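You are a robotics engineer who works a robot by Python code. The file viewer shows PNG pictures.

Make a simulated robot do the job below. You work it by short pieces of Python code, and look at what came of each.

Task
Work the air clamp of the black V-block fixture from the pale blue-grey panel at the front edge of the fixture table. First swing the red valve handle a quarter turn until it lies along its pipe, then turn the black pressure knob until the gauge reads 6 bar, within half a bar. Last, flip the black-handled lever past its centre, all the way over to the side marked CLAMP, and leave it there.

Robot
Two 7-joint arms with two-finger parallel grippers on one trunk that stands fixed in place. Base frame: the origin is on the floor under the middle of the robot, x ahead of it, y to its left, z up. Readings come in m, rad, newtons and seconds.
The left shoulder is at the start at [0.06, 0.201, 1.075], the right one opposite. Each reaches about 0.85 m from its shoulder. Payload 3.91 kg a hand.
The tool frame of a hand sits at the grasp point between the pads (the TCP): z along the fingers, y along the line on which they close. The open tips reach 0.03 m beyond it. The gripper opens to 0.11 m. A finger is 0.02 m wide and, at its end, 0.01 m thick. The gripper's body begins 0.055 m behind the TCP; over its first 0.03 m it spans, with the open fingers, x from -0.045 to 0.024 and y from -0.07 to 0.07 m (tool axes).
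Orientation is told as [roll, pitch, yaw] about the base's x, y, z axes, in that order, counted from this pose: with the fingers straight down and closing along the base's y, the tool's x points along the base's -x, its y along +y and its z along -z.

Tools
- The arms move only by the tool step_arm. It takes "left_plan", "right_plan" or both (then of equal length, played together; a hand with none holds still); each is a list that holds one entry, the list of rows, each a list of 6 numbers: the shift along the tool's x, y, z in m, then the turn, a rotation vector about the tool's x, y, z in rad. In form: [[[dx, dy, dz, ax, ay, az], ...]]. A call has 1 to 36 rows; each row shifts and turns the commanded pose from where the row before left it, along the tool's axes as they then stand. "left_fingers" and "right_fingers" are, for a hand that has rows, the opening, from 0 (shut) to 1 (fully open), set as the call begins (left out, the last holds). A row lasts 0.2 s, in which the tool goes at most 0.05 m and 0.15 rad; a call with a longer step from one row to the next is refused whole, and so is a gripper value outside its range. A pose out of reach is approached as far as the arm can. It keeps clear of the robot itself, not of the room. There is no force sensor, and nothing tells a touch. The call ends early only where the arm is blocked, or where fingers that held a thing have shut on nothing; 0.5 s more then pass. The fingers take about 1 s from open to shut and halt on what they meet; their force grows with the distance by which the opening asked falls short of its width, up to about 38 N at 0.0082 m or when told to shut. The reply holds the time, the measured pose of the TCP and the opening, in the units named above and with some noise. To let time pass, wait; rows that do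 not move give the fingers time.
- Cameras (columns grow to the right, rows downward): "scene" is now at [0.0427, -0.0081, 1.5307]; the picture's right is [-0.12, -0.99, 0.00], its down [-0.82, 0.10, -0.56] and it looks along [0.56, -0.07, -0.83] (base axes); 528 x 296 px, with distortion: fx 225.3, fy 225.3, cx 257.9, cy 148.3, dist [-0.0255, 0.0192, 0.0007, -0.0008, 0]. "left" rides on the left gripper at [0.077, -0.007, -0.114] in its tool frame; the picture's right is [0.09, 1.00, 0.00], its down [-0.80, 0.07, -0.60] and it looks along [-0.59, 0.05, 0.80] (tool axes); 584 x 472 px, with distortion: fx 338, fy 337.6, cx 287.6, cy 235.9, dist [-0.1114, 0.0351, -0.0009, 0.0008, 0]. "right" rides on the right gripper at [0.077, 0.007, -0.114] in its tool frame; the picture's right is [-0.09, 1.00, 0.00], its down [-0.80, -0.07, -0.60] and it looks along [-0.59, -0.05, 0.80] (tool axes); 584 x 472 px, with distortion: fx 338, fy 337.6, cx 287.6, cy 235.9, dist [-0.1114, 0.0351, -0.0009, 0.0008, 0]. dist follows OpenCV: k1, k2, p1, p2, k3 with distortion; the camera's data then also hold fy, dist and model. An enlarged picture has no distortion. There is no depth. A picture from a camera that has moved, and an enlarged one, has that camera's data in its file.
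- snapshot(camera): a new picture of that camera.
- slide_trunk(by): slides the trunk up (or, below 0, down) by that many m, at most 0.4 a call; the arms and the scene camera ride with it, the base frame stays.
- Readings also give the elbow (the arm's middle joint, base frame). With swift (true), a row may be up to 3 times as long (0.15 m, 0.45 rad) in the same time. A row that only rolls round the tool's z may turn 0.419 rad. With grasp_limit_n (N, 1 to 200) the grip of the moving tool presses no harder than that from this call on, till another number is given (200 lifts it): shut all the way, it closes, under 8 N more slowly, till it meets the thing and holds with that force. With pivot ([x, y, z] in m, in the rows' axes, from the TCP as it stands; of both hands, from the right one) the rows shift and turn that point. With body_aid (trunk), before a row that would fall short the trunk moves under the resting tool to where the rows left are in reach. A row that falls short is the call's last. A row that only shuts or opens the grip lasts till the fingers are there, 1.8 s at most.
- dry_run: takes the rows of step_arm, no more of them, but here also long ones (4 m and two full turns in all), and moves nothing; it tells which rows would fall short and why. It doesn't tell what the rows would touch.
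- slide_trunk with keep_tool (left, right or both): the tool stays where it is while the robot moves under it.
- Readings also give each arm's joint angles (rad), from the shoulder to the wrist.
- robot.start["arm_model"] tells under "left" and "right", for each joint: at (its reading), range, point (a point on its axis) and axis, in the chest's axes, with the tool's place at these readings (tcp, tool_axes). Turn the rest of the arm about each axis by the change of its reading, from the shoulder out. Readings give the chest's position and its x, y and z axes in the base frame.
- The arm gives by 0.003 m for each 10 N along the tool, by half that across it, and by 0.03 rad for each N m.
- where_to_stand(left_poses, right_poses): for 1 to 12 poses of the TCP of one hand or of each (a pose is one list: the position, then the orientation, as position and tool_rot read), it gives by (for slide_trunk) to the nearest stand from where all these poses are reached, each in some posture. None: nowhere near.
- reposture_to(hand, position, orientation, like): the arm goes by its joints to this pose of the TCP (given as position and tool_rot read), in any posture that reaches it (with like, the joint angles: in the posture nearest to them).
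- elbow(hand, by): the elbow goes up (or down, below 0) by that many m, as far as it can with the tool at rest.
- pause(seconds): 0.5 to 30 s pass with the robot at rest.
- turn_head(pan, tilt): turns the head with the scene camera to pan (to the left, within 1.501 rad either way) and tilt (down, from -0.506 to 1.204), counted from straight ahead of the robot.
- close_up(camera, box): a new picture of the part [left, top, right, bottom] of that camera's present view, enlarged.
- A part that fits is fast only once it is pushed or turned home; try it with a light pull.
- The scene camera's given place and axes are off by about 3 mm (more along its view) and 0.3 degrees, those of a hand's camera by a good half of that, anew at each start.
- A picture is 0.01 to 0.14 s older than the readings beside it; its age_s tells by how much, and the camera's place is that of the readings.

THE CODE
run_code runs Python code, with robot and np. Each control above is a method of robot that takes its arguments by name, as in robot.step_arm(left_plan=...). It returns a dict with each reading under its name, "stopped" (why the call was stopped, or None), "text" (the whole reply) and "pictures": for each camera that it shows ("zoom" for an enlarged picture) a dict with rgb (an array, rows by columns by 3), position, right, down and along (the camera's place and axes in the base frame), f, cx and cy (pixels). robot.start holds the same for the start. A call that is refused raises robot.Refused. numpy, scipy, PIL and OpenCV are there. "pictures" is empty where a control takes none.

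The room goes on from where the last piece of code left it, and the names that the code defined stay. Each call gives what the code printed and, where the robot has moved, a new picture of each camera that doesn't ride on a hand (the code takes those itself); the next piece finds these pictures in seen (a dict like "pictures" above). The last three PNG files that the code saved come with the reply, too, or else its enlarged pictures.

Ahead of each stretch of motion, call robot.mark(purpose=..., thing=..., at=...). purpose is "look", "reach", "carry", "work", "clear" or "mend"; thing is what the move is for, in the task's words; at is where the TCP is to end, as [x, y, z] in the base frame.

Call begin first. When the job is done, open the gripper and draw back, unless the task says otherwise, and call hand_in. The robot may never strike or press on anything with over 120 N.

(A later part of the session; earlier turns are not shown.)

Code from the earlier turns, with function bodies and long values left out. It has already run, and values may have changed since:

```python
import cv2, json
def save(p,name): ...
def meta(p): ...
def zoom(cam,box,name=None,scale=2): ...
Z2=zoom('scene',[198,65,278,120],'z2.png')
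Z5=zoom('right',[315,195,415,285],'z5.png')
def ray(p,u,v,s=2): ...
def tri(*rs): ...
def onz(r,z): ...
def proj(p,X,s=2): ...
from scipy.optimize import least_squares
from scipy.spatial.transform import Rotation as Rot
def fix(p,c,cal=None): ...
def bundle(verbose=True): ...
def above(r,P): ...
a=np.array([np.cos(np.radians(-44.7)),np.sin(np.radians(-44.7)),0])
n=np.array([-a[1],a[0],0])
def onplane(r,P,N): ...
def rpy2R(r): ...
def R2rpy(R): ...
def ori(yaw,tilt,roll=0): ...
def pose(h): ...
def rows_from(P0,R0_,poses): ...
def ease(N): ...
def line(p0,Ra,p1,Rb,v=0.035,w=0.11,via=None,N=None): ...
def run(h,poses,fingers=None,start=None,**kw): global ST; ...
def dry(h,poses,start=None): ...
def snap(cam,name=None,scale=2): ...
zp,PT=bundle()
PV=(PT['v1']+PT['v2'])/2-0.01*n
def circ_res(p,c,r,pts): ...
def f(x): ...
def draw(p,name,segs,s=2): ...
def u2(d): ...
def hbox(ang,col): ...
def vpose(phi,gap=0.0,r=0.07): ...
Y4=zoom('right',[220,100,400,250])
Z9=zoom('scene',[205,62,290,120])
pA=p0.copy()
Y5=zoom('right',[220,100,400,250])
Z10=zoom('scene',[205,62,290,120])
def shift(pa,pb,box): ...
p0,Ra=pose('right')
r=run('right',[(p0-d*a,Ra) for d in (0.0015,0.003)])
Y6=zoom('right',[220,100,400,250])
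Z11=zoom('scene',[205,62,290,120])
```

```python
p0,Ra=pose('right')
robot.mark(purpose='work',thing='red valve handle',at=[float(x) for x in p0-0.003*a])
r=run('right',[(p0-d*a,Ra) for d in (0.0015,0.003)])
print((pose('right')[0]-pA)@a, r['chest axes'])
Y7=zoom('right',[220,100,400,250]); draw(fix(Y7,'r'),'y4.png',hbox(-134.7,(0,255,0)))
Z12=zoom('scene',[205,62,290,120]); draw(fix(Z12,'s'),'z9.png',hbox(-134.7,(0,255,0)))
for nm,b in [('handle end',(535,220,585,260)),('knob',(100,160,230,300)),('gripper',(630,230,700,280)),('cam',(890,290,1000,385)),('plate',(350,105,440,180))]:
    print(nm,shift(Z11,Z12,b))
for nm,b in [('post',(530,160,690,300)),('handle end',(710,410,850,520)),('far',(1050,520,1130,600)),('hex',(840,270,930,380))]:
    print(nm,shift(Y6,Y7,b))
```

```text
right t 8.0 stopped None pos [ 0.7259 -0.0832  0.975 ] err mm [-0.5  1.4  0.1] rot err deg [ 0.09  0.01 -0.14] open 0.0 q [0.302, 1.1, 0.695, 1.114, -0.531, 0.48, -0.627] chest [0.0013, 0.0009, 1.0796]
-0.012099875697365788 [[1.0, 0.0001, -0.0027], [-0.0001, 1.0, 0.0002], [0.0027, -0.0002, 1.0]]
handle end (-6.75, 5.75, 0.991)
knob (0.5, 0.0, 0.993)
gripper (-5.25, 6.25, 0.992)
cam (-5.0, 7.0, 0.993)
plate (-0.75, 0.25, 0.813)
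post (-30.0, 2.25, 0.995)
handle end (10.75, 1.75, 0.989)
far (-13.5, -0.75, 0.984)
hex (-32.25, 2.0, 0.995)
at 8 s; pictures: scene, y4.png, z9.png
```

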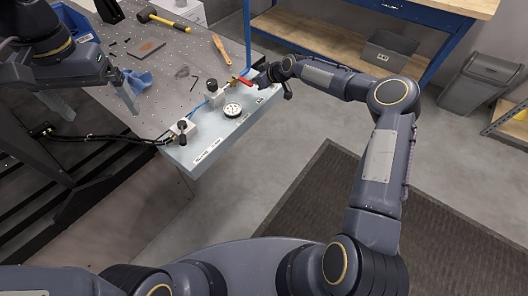

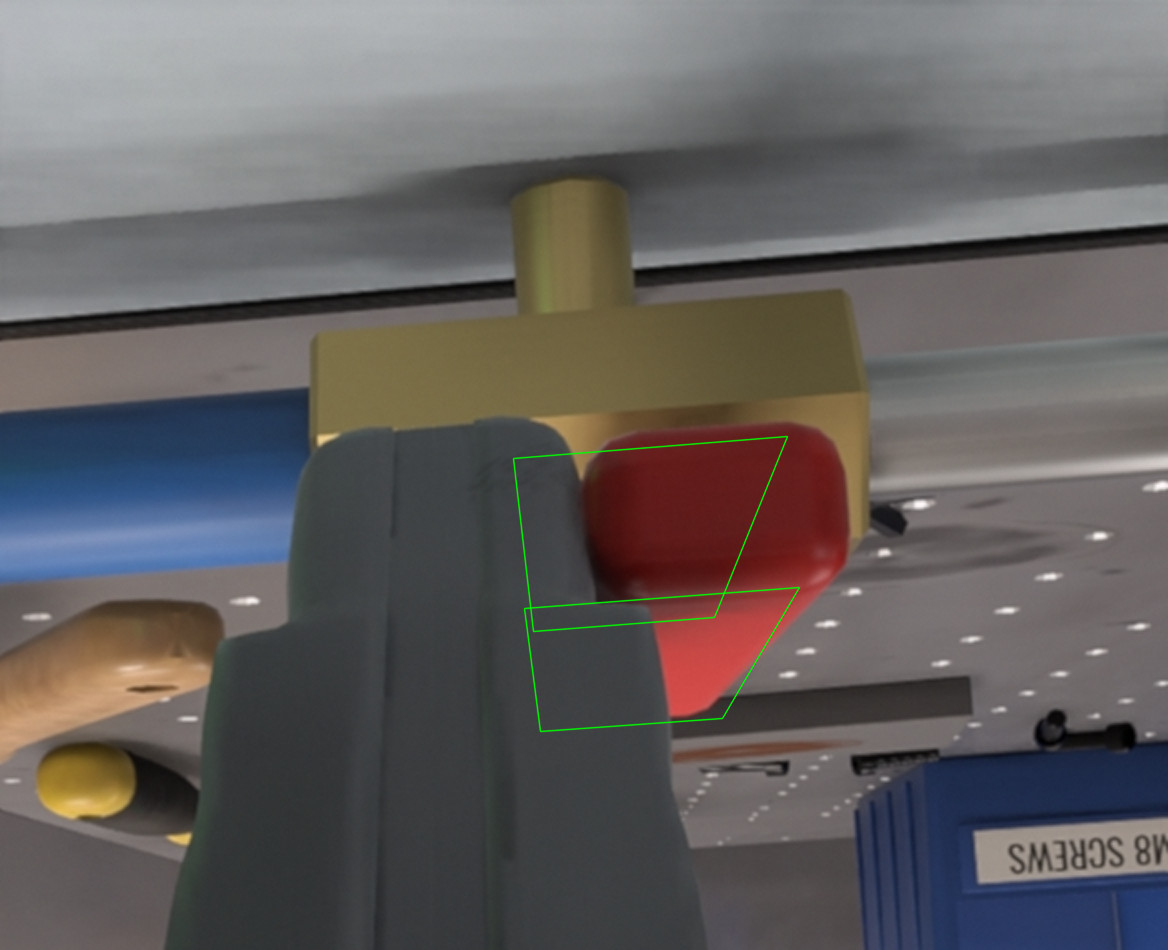

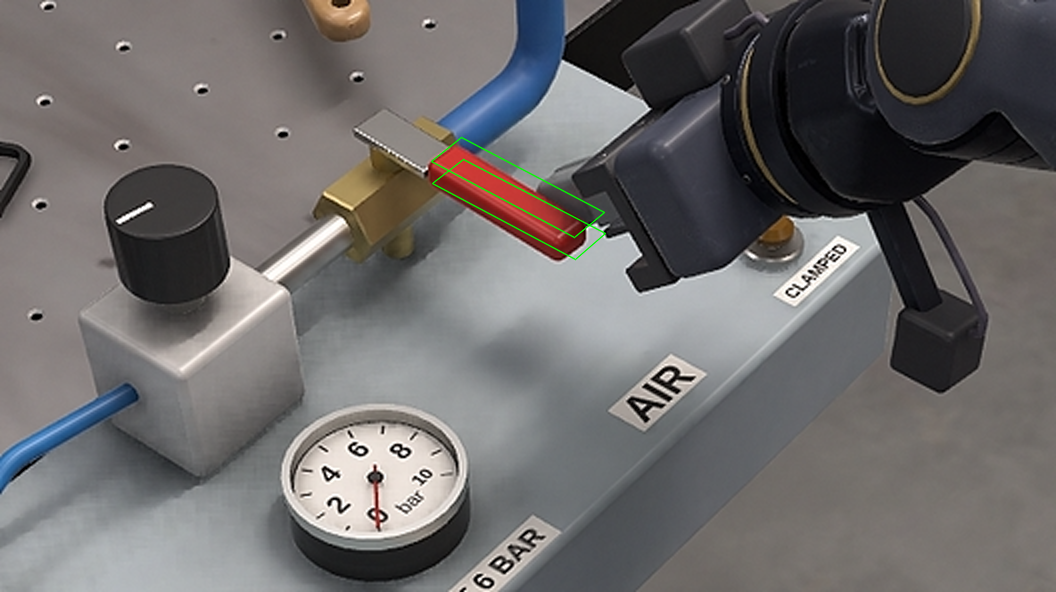

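```python
phis=5+(85-5)*ease(14)
path=[vpose(x) for x in phis]
robot.mark(purpose='work',thing='red valve handle',at=[float(x) for x in path[-1][0]])
r=run('right',path)
R3=snap('right'); draw(fix(R3,'r'),'r3.png',hbox(135.3,(0,255,0)))
Z13=zoom('scene',[195,62,280,120]); draw(fix(Z13,'s'),'z9.png',hbox(135.3,(0,255,0)))
```

```text
right t 11.2 stopped None pos [0.7096 0.0044 0.9745] err mm [-3.9 -2.4  0.2] rot err deg [0.07 0.04 0.05] open 0.0 q [0.089, 1.103, 0.541, 1.141, -0.543, 0.379, -0.431] chest [0.0019, -0.0002, 1.0788]
at 11 s; pictures: scene, r3.png, z9.png
```

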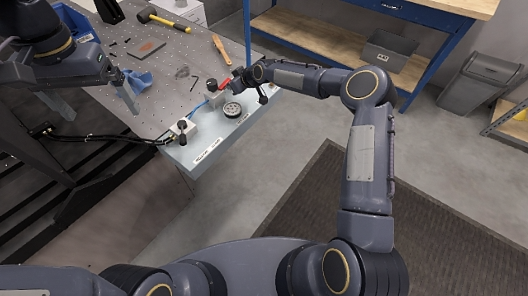

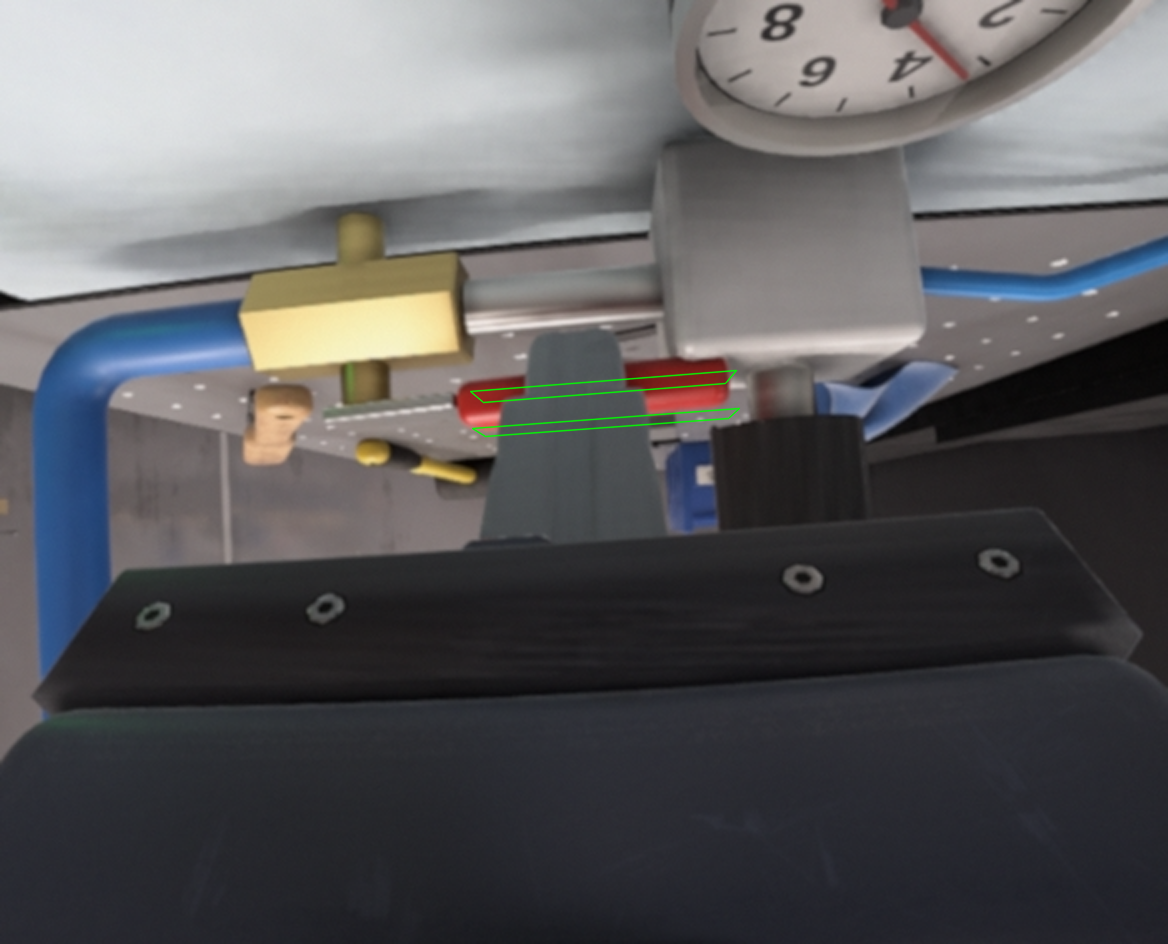

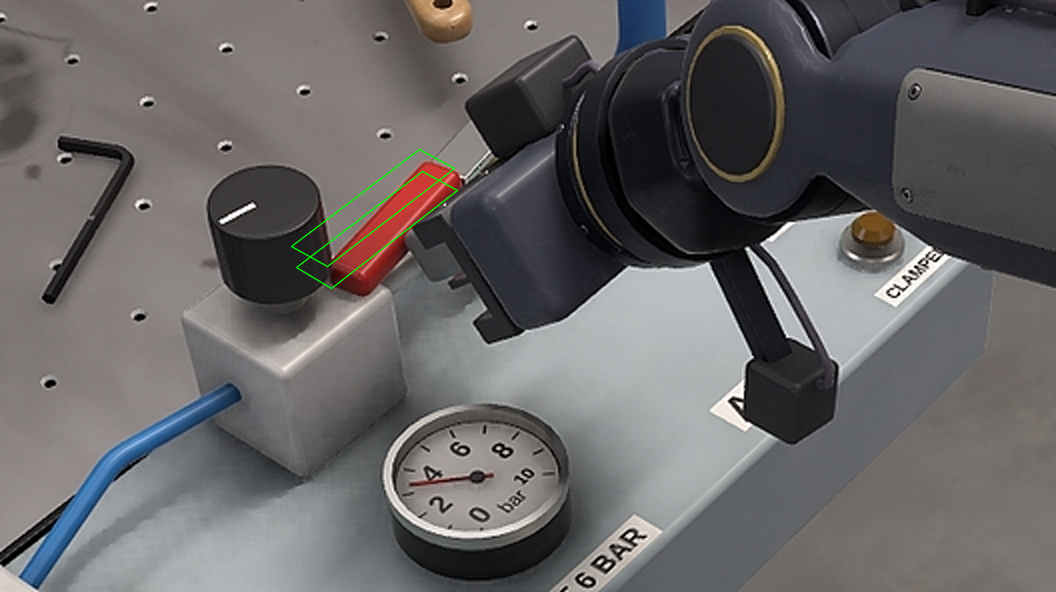

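```python
Z14=zoom('scene',[213,72,243,96]); z=fix(Z14,'s')
draw(z,'z9.png',hbox(135.3+11,(0,255,0)))
z13=fix(Z13,'s')
for uv in [(331,268),(366,281),(428,160),(459,173)]:
    X=onz(ray(z13,*uv),0.963); print((X-PV)@a,(X-PV)@n)
```

```text
-0.09824497757590114 -0.00908093619330702
-0.09547038269478858 -0.02403843410222939
-0.030991127108611856 0.003999457615876549
-0.029368590745079352 -0.01043082771859804
at 11 s; pictures: z9.png
```

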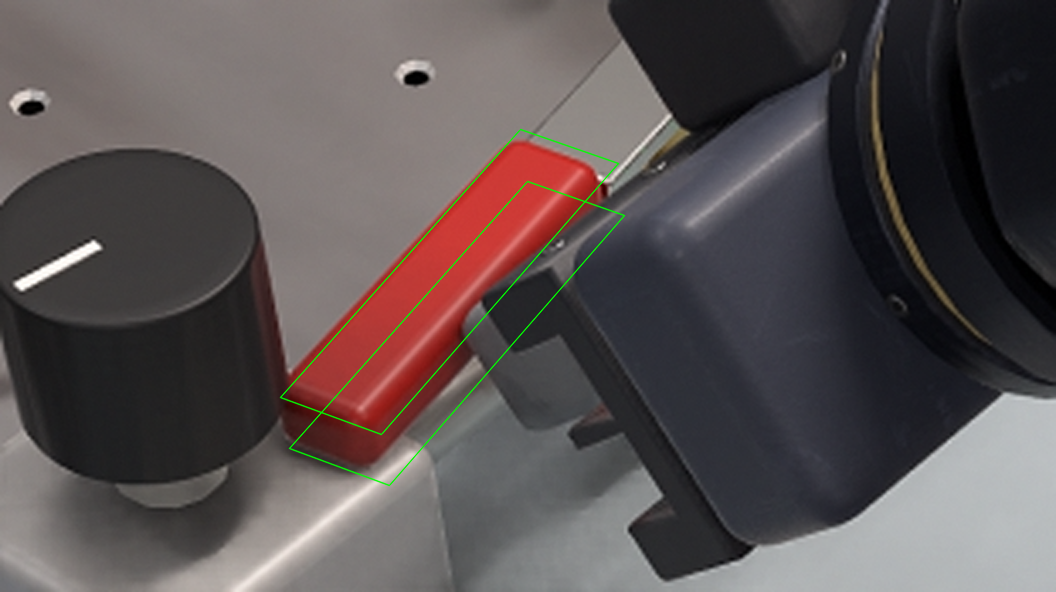

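```python
p0,Ra=pose('right')
robot.mark(purpose='work',thing='red valve handle',at=[float(x) for x in p0+0.0122*n])
r=run('right',[(p0+d*n,Ra) for d in (0.004,0.008,0.0105,0.0122)])
Z14=zoom('scene',[211,70,243,96]); draw(fix(Z14,'s'),'z9.png',hbox(135.3,(0,255,0)))
Y8=zoom('right',[150,110,450,270]); draw(fix(Y8,'r'),'r3.png',hbox(135.3,(0,255,0)))
```

```text
right t 12.4 stopped None pos [0.7167 0.0142 0.9743] err mm [-1.5  1.1 -0.2] rot err deg [-0.06  0.27  0.35] open 0.0 q [0.066, 1.133, 0.545, 1.086, -0.541, 0.408, -0.436] chest [0.0015, -0.0001, 1.0788]
at 12 s; pictures: scene, z9.png, r3.png
```

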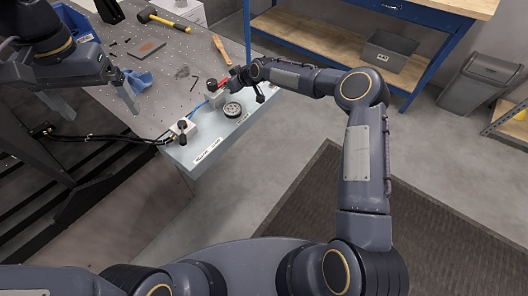

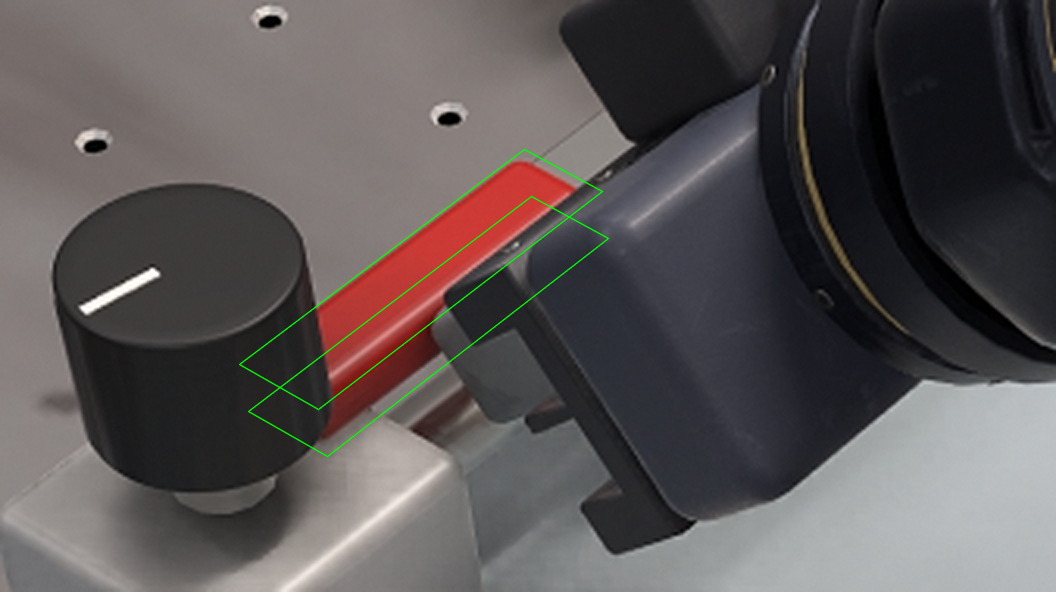

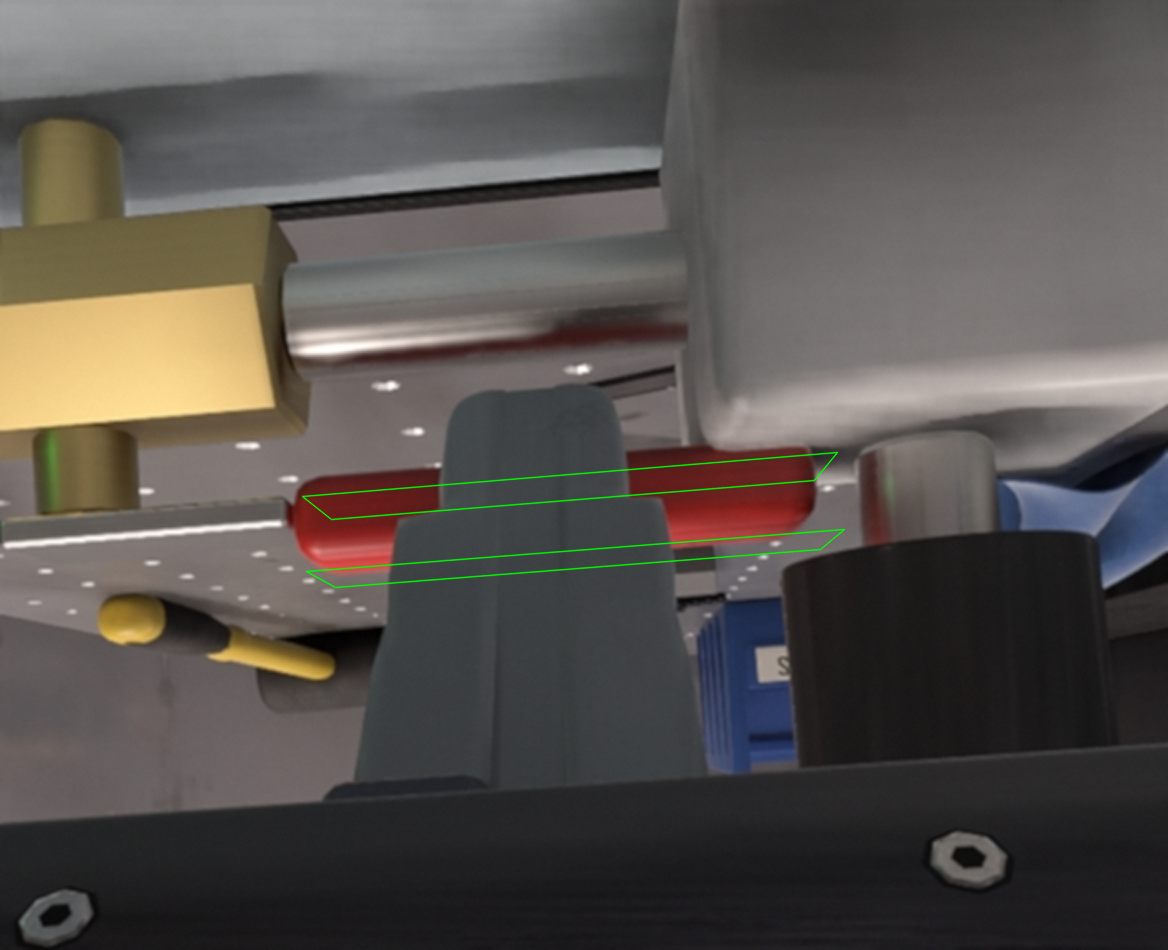

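```python
p0,Ra=pose('right')
tgt=np.array([0.55,-0.19,1.08])
robot.mark(purpose='clear',thing='red valve handle',at=[float(x) for x in tgt])
r=run('right',line(p0,Ra,tgt,Ra))
KN=np.array([0.7057,0.0781,0.988])
def kpose(yaw,tilt=27,back=0.0):
    R=ori(yaw,tilt); return KN-(0.017+back)*R[:,2],R
for tilt,y0 in ((27,40),(27,50),(32,50)):
    print(tilt,y0); dry('left',line(*pose('left'),*kpose(y0,tilt,0.07))+[kpose(y0,tilt)]+[kpose(y,tilt) for y in range(y0-10,-91,-10)])
print(len(line(*pose('left'),*kpose(40,27,0.07))))
Z15=zoom('scene',[198,65,278,120],'z9.png')
G0=zoom('scene',[219,98,247,122],'g0.png')
R4=snap('right','r4.png')
```

```text
right t 15.2 stopped None pos [ 0.5527 -0.1866  1.0784] err mm [ 2.7  3.4 -1.6] rot err deg [ 0.07 -0.17  0.03] open 0.0 q [0.897, 0.56, 1.066, 1.758, -0.319, 0.508, -0.724] chest [0.002, -0.0001, 1.0791]
27 40
every row is in reach
27 50
every row is in reach
32 50
every row is in reach
15
at 15 s; pictures: scene, z9.png, g0.png, r4.png
```

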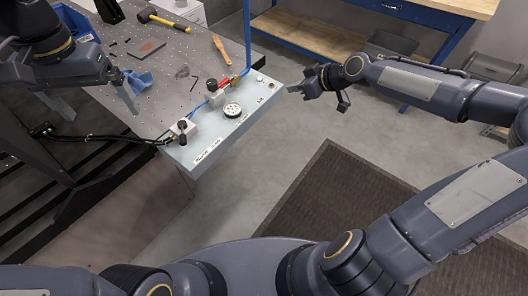

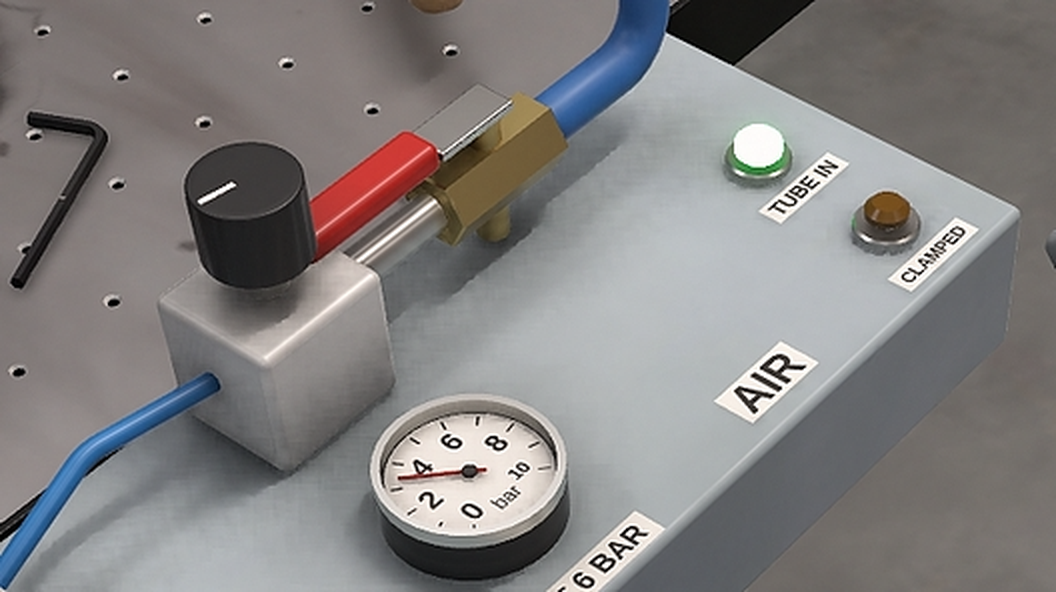

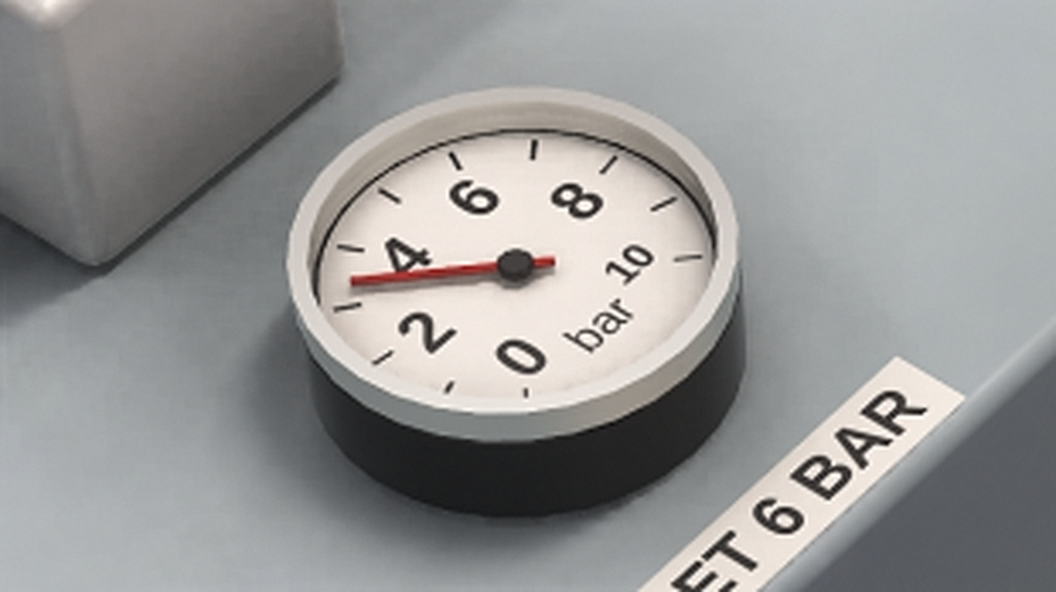

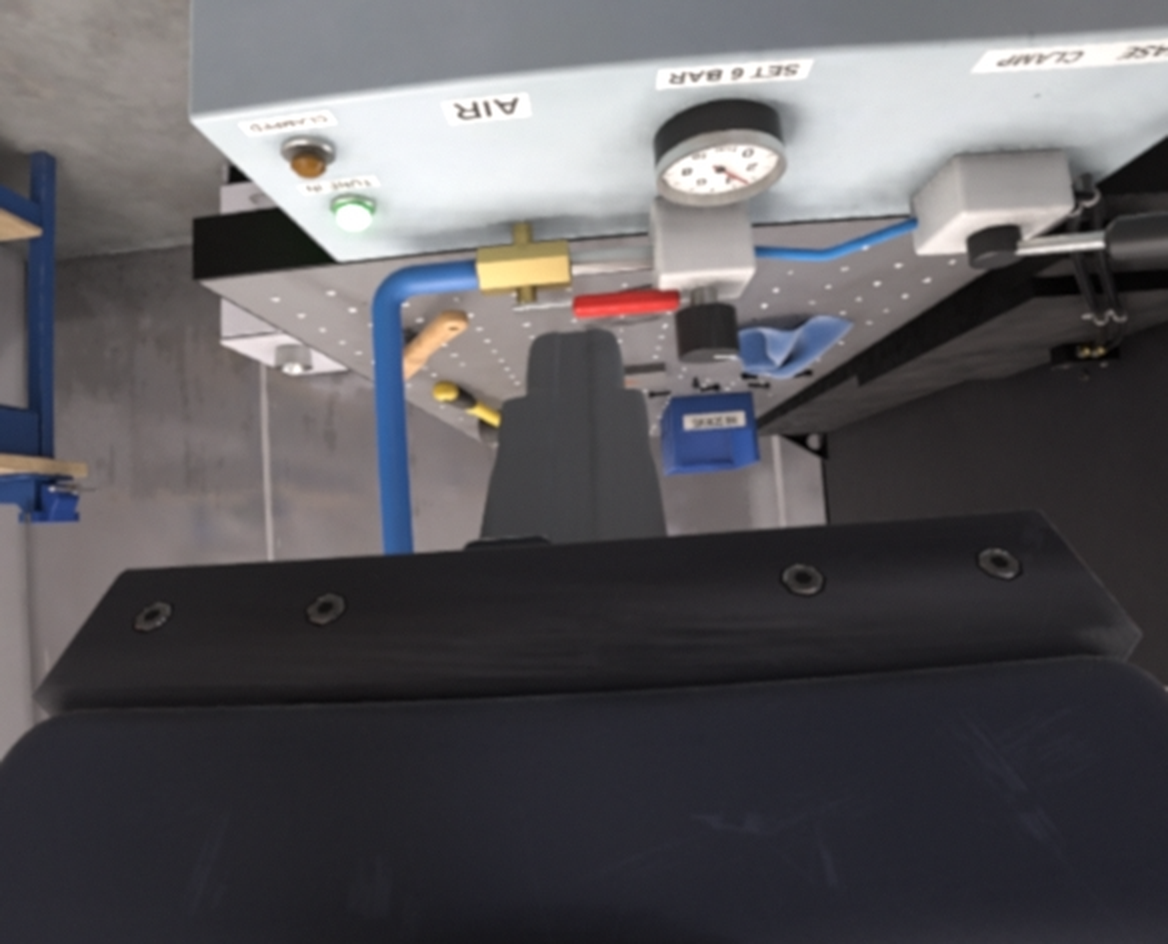

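```python
z15=fix(Z15,'s')
e1=onz(ray(z15,512,101),0.96); e2=onz(ray(z15,442,157),0.96); print('plate dir',np.degrees(np.arctan2(*(e1-e2)[1::-1])))
e1=onz(ray(z15,402,132),0.964); e2=onz(ray(z15,310,202),0.964); print('red dir',np.degrees(np.arctan2(*(e1-e2)[1::-1])))
pre=kpose(35,27,0.05)
path=line(*pose('left'),*pre,via=[0.60,0.07,1.17],v=0.037)
robot.mark(purpose='reach',thing='black pressure knob',at=[float(x) for x in pre[0]])
r=run('left',path,fingers=0.65)
def kcirc(col=(0,255,0)):
    return [([np.r_[KN[:2],z]+0.0196*u2(t) for t in range(0,361,10)],col) for z in (0.9696,0.9992)]
L1=snap('left'); draw(fix(L1,'l'),'l1.png',kcirc())
X1=zoom('left',[220,50,360,190]); draw(fix(X1,'l'),'x1.png',kcirc())
R5=snap('right','r4.png')
```

```text
plate dir -43.55982212304249
red dir -44.46812061069517
left t 19.3 stopped None pos [0.6793 0.06   1.0479] err mm [-1.5 -0.7  0.2] rot err deg [ 0.06 -0.08 -0.28] open 0.0721 q [-0.466, 1.04, -0.147, 0.846, -0.641, 1.176, 1.166] chest [0.0038, -0.0016, 1.0808]
at 19 s; pictures: scene, l1.png, x1.png, r4.png
```

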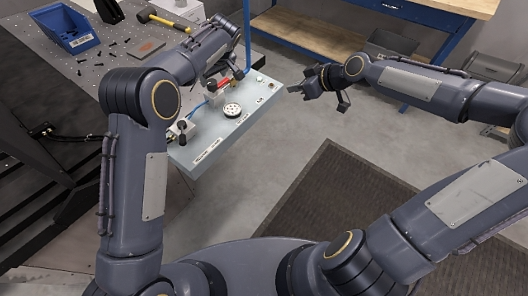

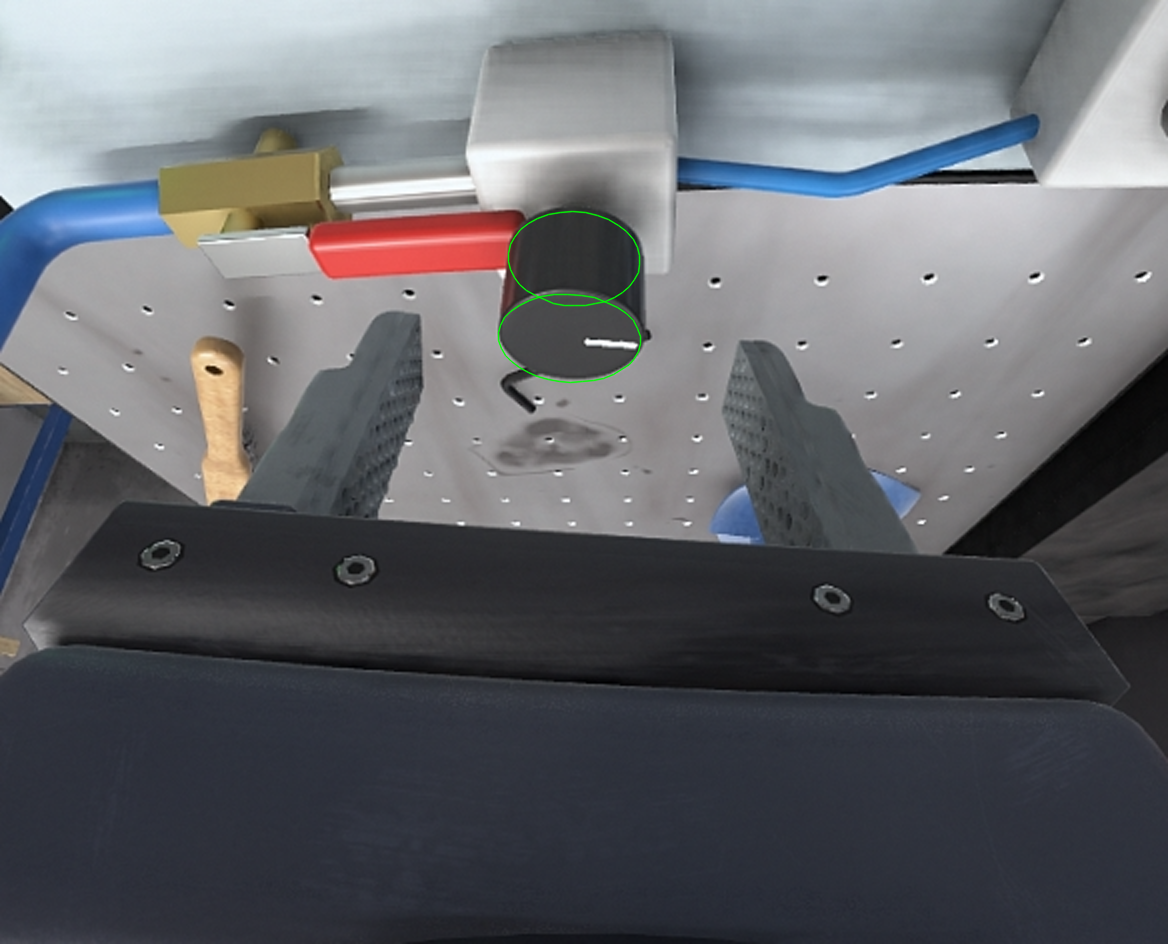

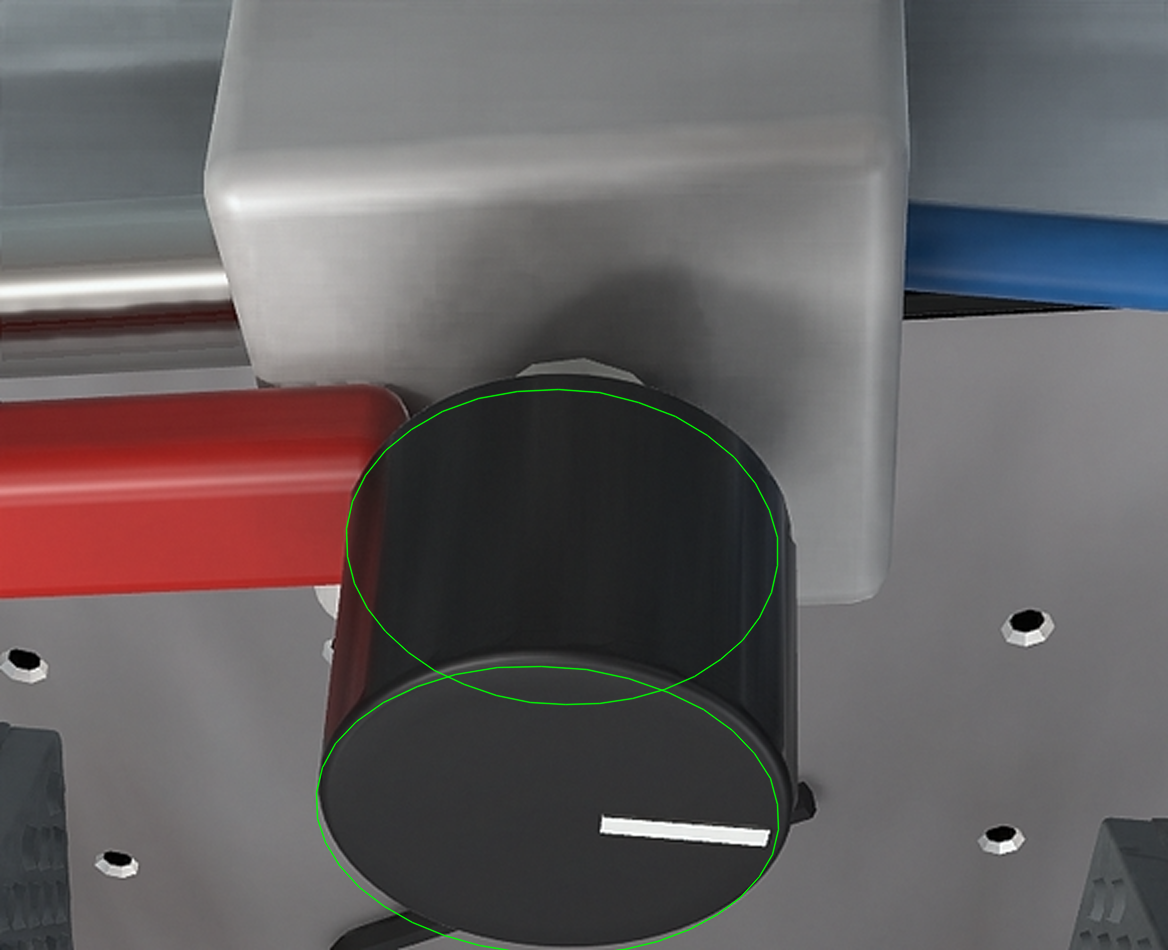

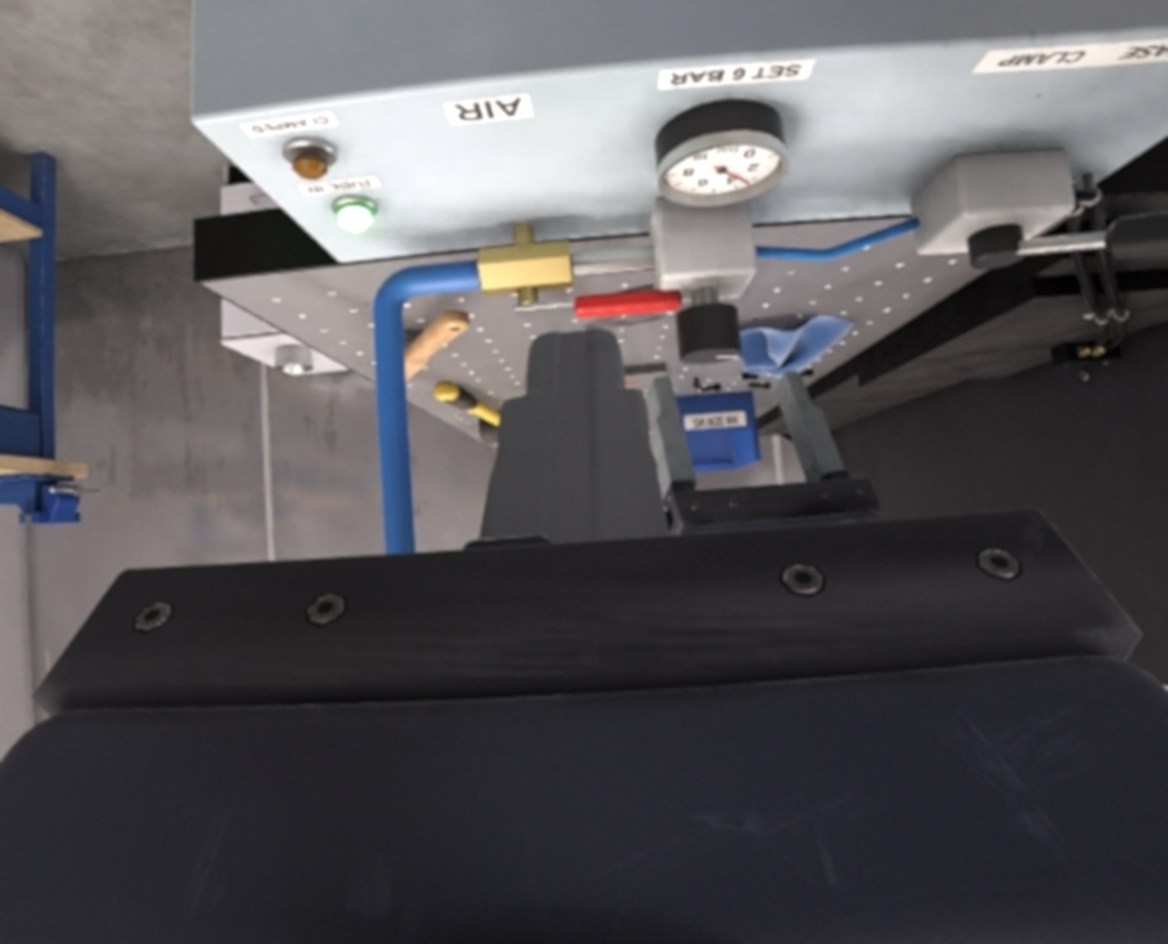

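```python
KN=np.array([0.7050,0.0783,0.988])
g=kpose(35,27)
robot.mark(purpose='reach',thing='black pressure knob',at=[float(x) for x in g[0]])
r=run('left',line(*pose('left'),*g,N=5))
p,R=pose('left'); print('tool err',R.T@(p-g[0]))
if np.linalg.norm(p-g[0])<0.003:
    r=run('left',[pose('left')],fingers=0.0,grasp_limit_n=25)
L2=snap('left'); draw(fix(L2,'l'),'l1.png',kcirc())
Y9=zoom('right',[290,110,420,230],'r4.png')
Z16=zoom('scene',[190,55,278,120],'z9.png')
```

```text
left t 20.7 stopped None pos [0.7002 0.0733 1.0029] err mm [ 1.5 -0.6 -0.2] rot err deg [0.12 0.1  0.31] open 0.0721 q [-0.412, 1.126, -0.155, 0.803, -0.639, 1.114, 1.161] chest [0.004, -0.0016, 1.0808]
tool err [-0.0007 -0.0013  0.0006]
left t 22.4 stopped None pos [0.7004 0.0725 1.002 ] err mm [ 0.2 -0.8 -0.9] rot err deg [-0.21 -0.15 -0.07] open 0.04 q [-0.412, 1.126, -0.155, 0.803, -0.637, 1.11, 1.161] chest [0.0043, -0.0019, 1.0808]
at 22 s; pictures: scene, l1.png, r4.png, z9.png
```

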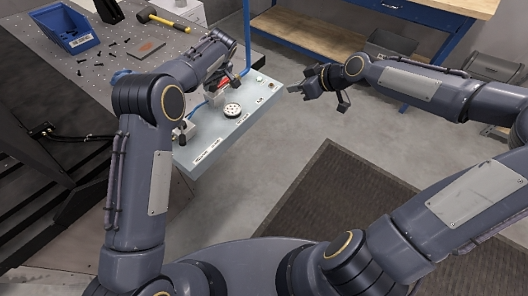

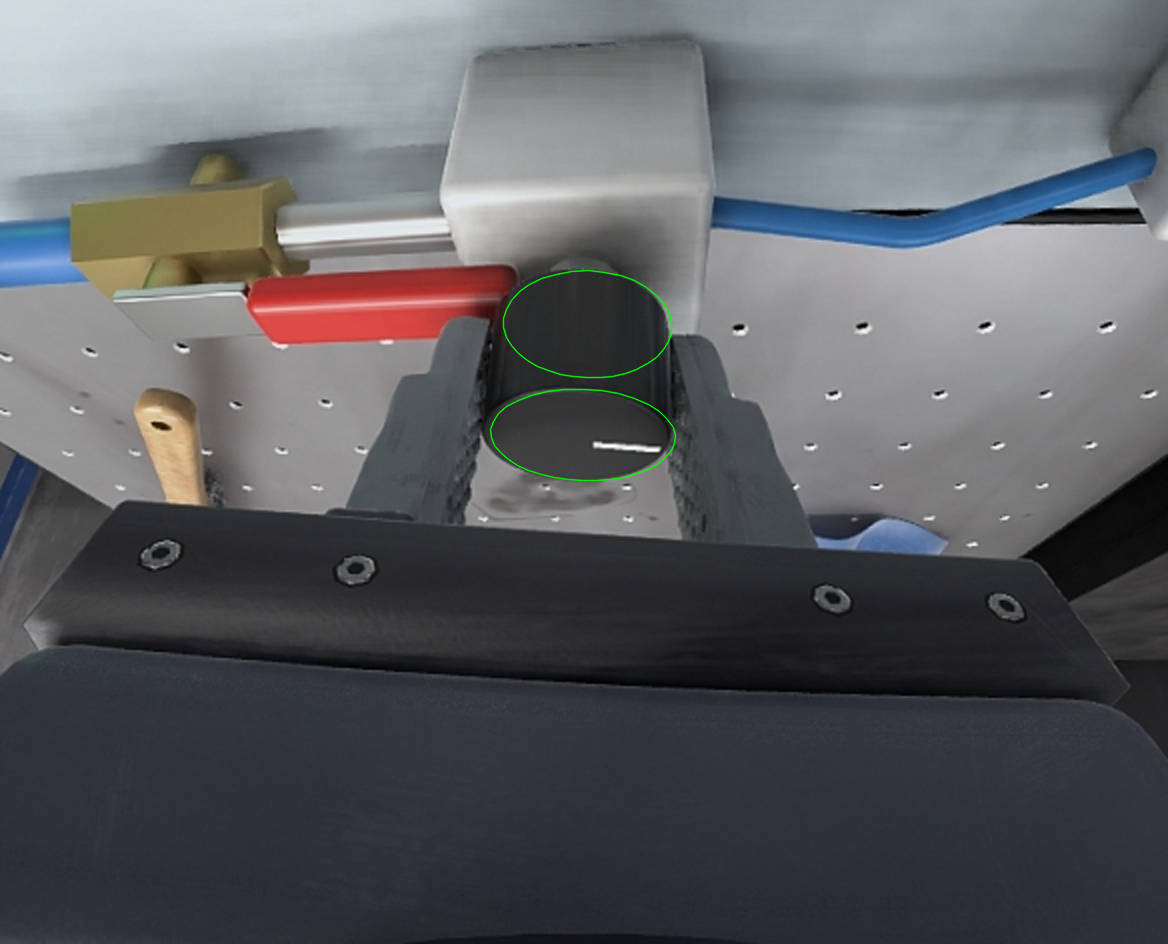

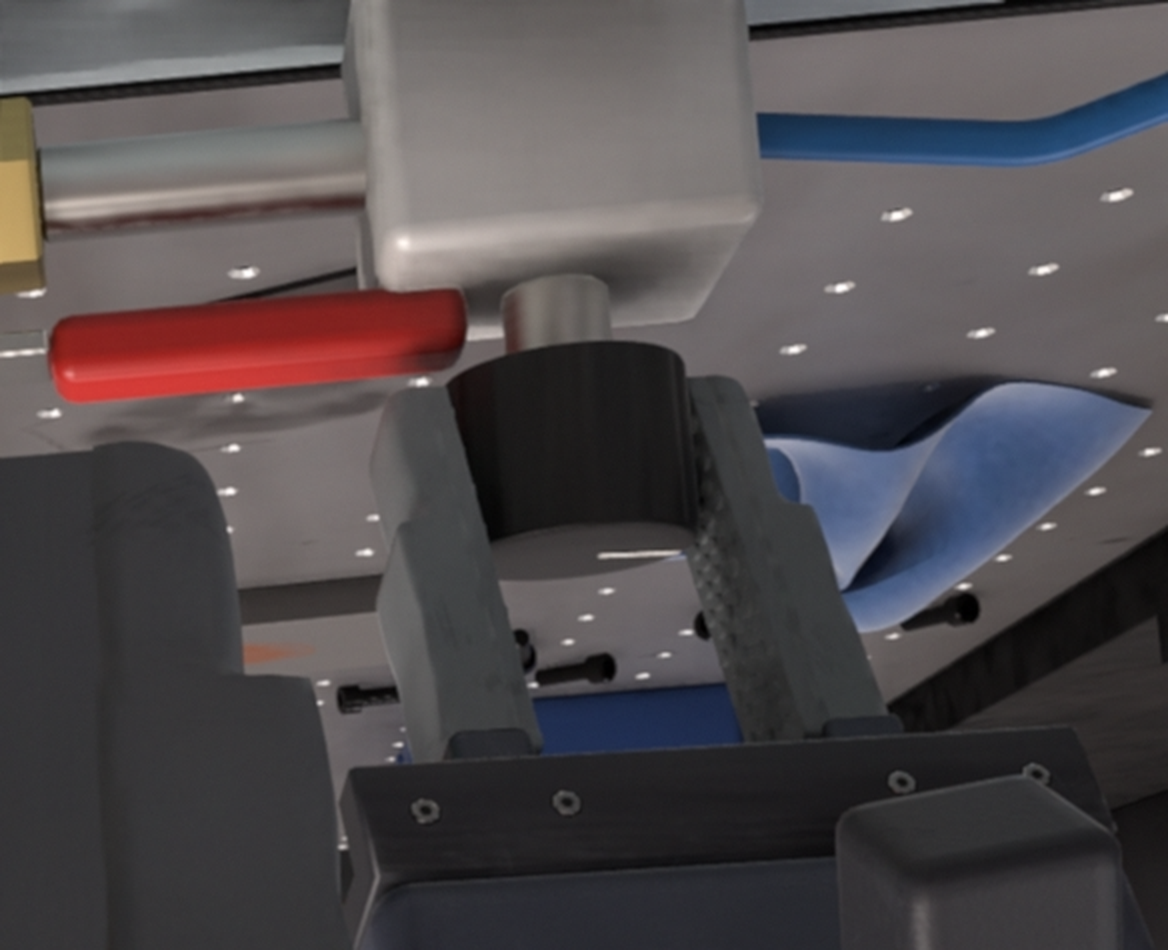

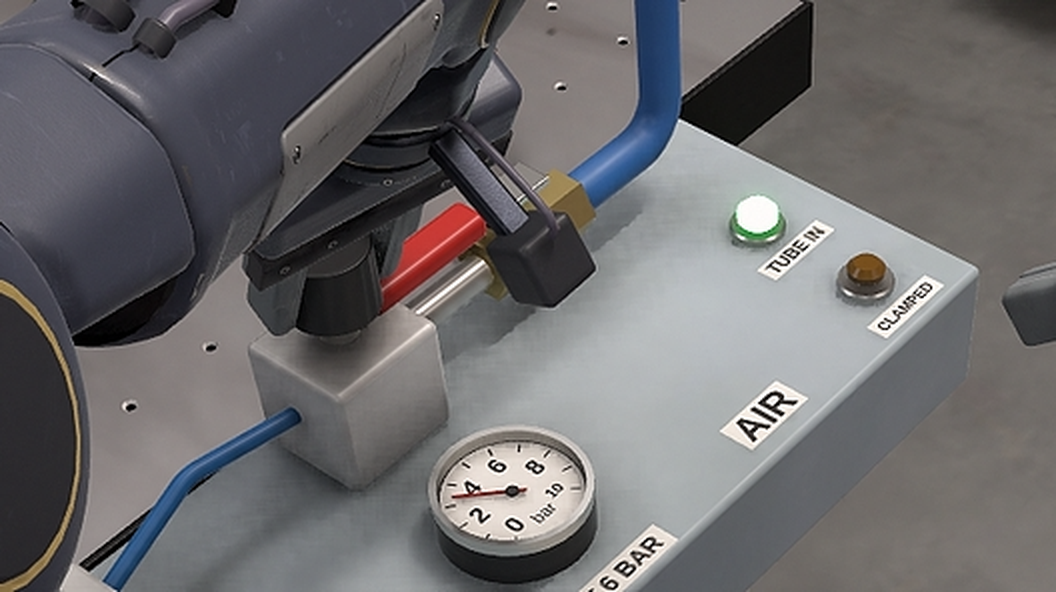

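```python
GC=PT['gauge']
def needle(p,c='s'):
    im=np.asarray(p['rgb']).astype(float); q=fix(p,c)
    m=(im[...,0]>1.7*im[...,1])&(im[...,0]>1.7*im[...,2])&(im[...,0]>70)
    vs,us=np.nonzero(m); X=np.array([onz(ray(q,u,v,1),GC[2]) for u,v in zip(us,vs)])[:,:2]
    X=X[np.linalg.norm(X-GC[:2],axis=1)<0.033]; mu=X.mean(0); d=np.linalg.svd(X-mu,full_matrices=False)[2][0]
    if d@(mu-GC[:2])<0: d=-d
    return np.degrees(np.arctan2(d[1],d[0]))
A0=needle(Z9); print('zero',A0,needle(Z2),needle(Z5,'r'))
g0=fix(G0,'s'); T=np.array([onz(ray(g0,*uv),0.916) for uv in [(526,393),(450,387),(383,358),(347,307),(351,247),(390,195),(456,161),(534,149),(609,165),(664,205),(688,258)]])[:,:2]
cc=least_squares(lambda x:np.linalg.norm(T-x[:2],axis=1)-x[2],[*GC[:2],0.027]).x
print('ticks',np.round((A0-np.degrees(np.arctan2(*(T-cc[:2]).T[::-1])))%360/27,2))
def bar(name='g0.png'):
    return ((A0-needle(zoom('scene',[219,98,247,122],name)))%360)/27
print('before',bar())
def turn(h,C,deg,N):
    p,R=pose(h); out=[]
    for s in ease(N):
        Q=Rot.from_euler('z',deg*s,degrees=True).as_matrix(); out.append((C+Q@(p-C),Q@R))
    return out
p,R=pose('left'); l2=fix(L2,'l')
kc=onz(ray(l2,578,433),0.9992); print('knob centre',kc,R.T@(np.r_[kc[:2],0.988]-p))
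KOFF=R.T@(np.r_[kc[:2],0.988]-p); KOFF[1]=0
path=turn('left',p+R@KOFF,-25,5)
robot.mark(purpose='work',thing='black pressure knob',at=[float(x) for x in path[-1][0]])
r=run('left',path)
print('after',bar())
L3=snap('left'); draw(fix(L3,'l'),'l1.png',kcirc())
```

```text
zero 178.54299247930732 178.84503269157776 179.2220788704585
ticks [13.27  0.9   1.9   2.9   3.92  4.93  5.94  6.96  7.98  9.01  9.99]
before 3.2384662090961847
knob centre [0.7034 0.0757 0.9992] [0.0025 0.0009 0.0144]
left t 23.7 stopped None pos [0.6981 0.0746 1.0017] err mm [-1.6  0.4 -0.3] rot err deg [0.2  0.04 0.01] open 0.0397 q [-0.318, 1.009, -0.031, 0.99, -0.656, 0.892, 0.757] chest [0.0038, -0.0015, 1.0808]
after 3.9279067841973188
at 24 s; pictures: scene, g0.png, l1.png
```

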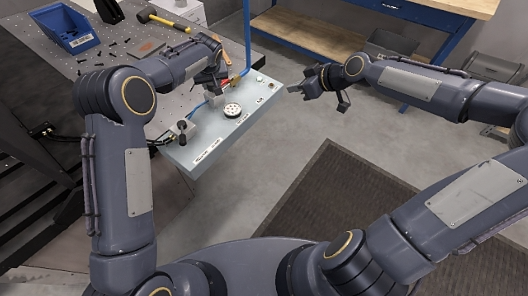

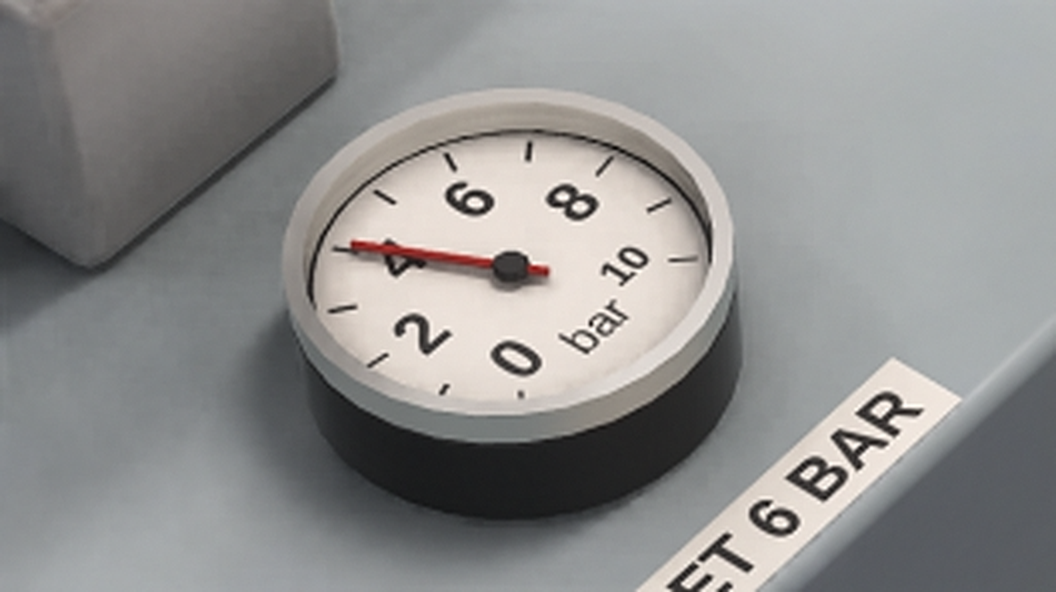

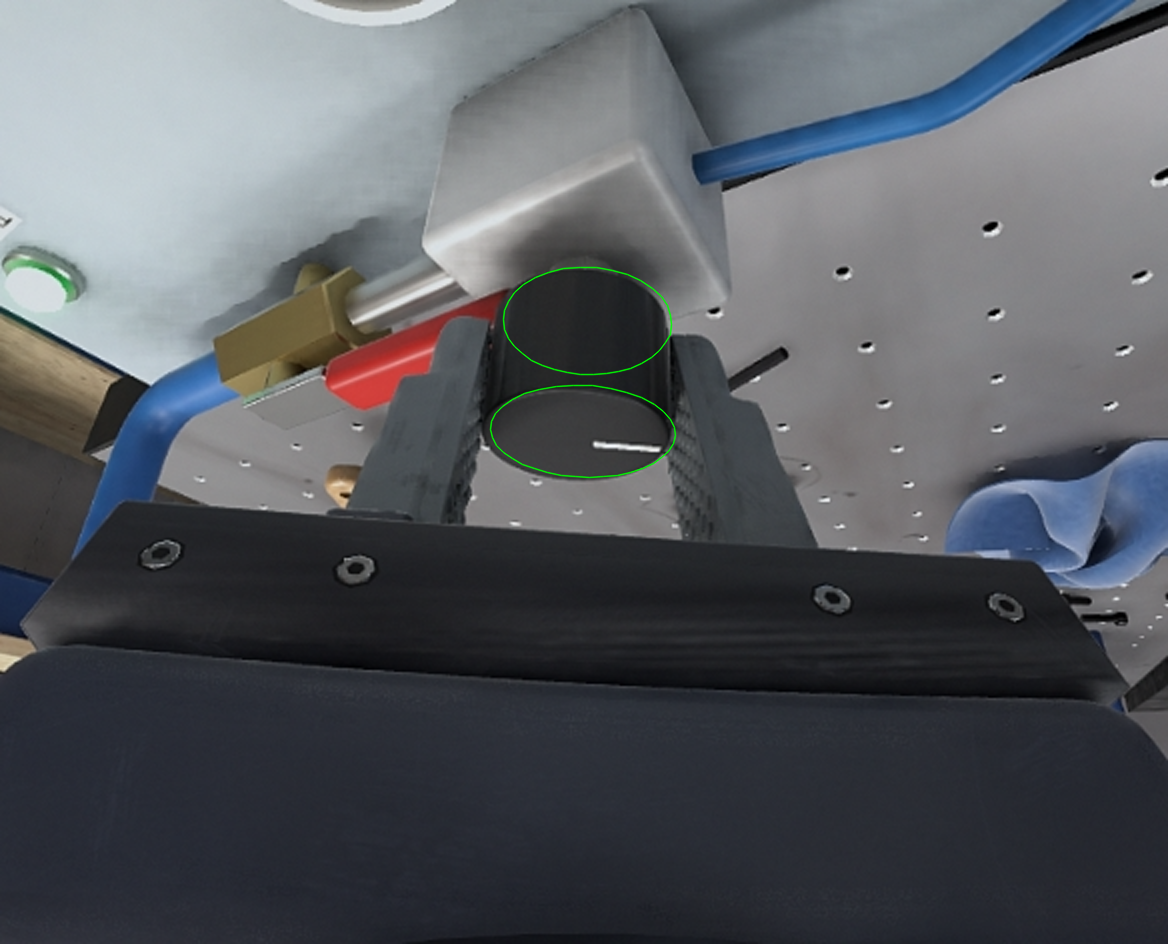

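```python
b1=bar(None); print(b1)
gain=25/(b1-3.238); deg=(5.98-b1)*gain; print(gain,deg)
p,R=pose('left'); print('axis',p+R@KOFF)
CK=np.array([0.7040,0.0760,0.988])
path=turn('left',p+R@KOFF+0.0005*u2(10),-deg,14)
dry('left',path)
```

```text
4.014661281522904
32.189064389793124 63.262414556812764
axis [0.7024 0.0754 0.9877]
every row is in reach
at 24 s; pictures: scene, 087_zoom.png
```

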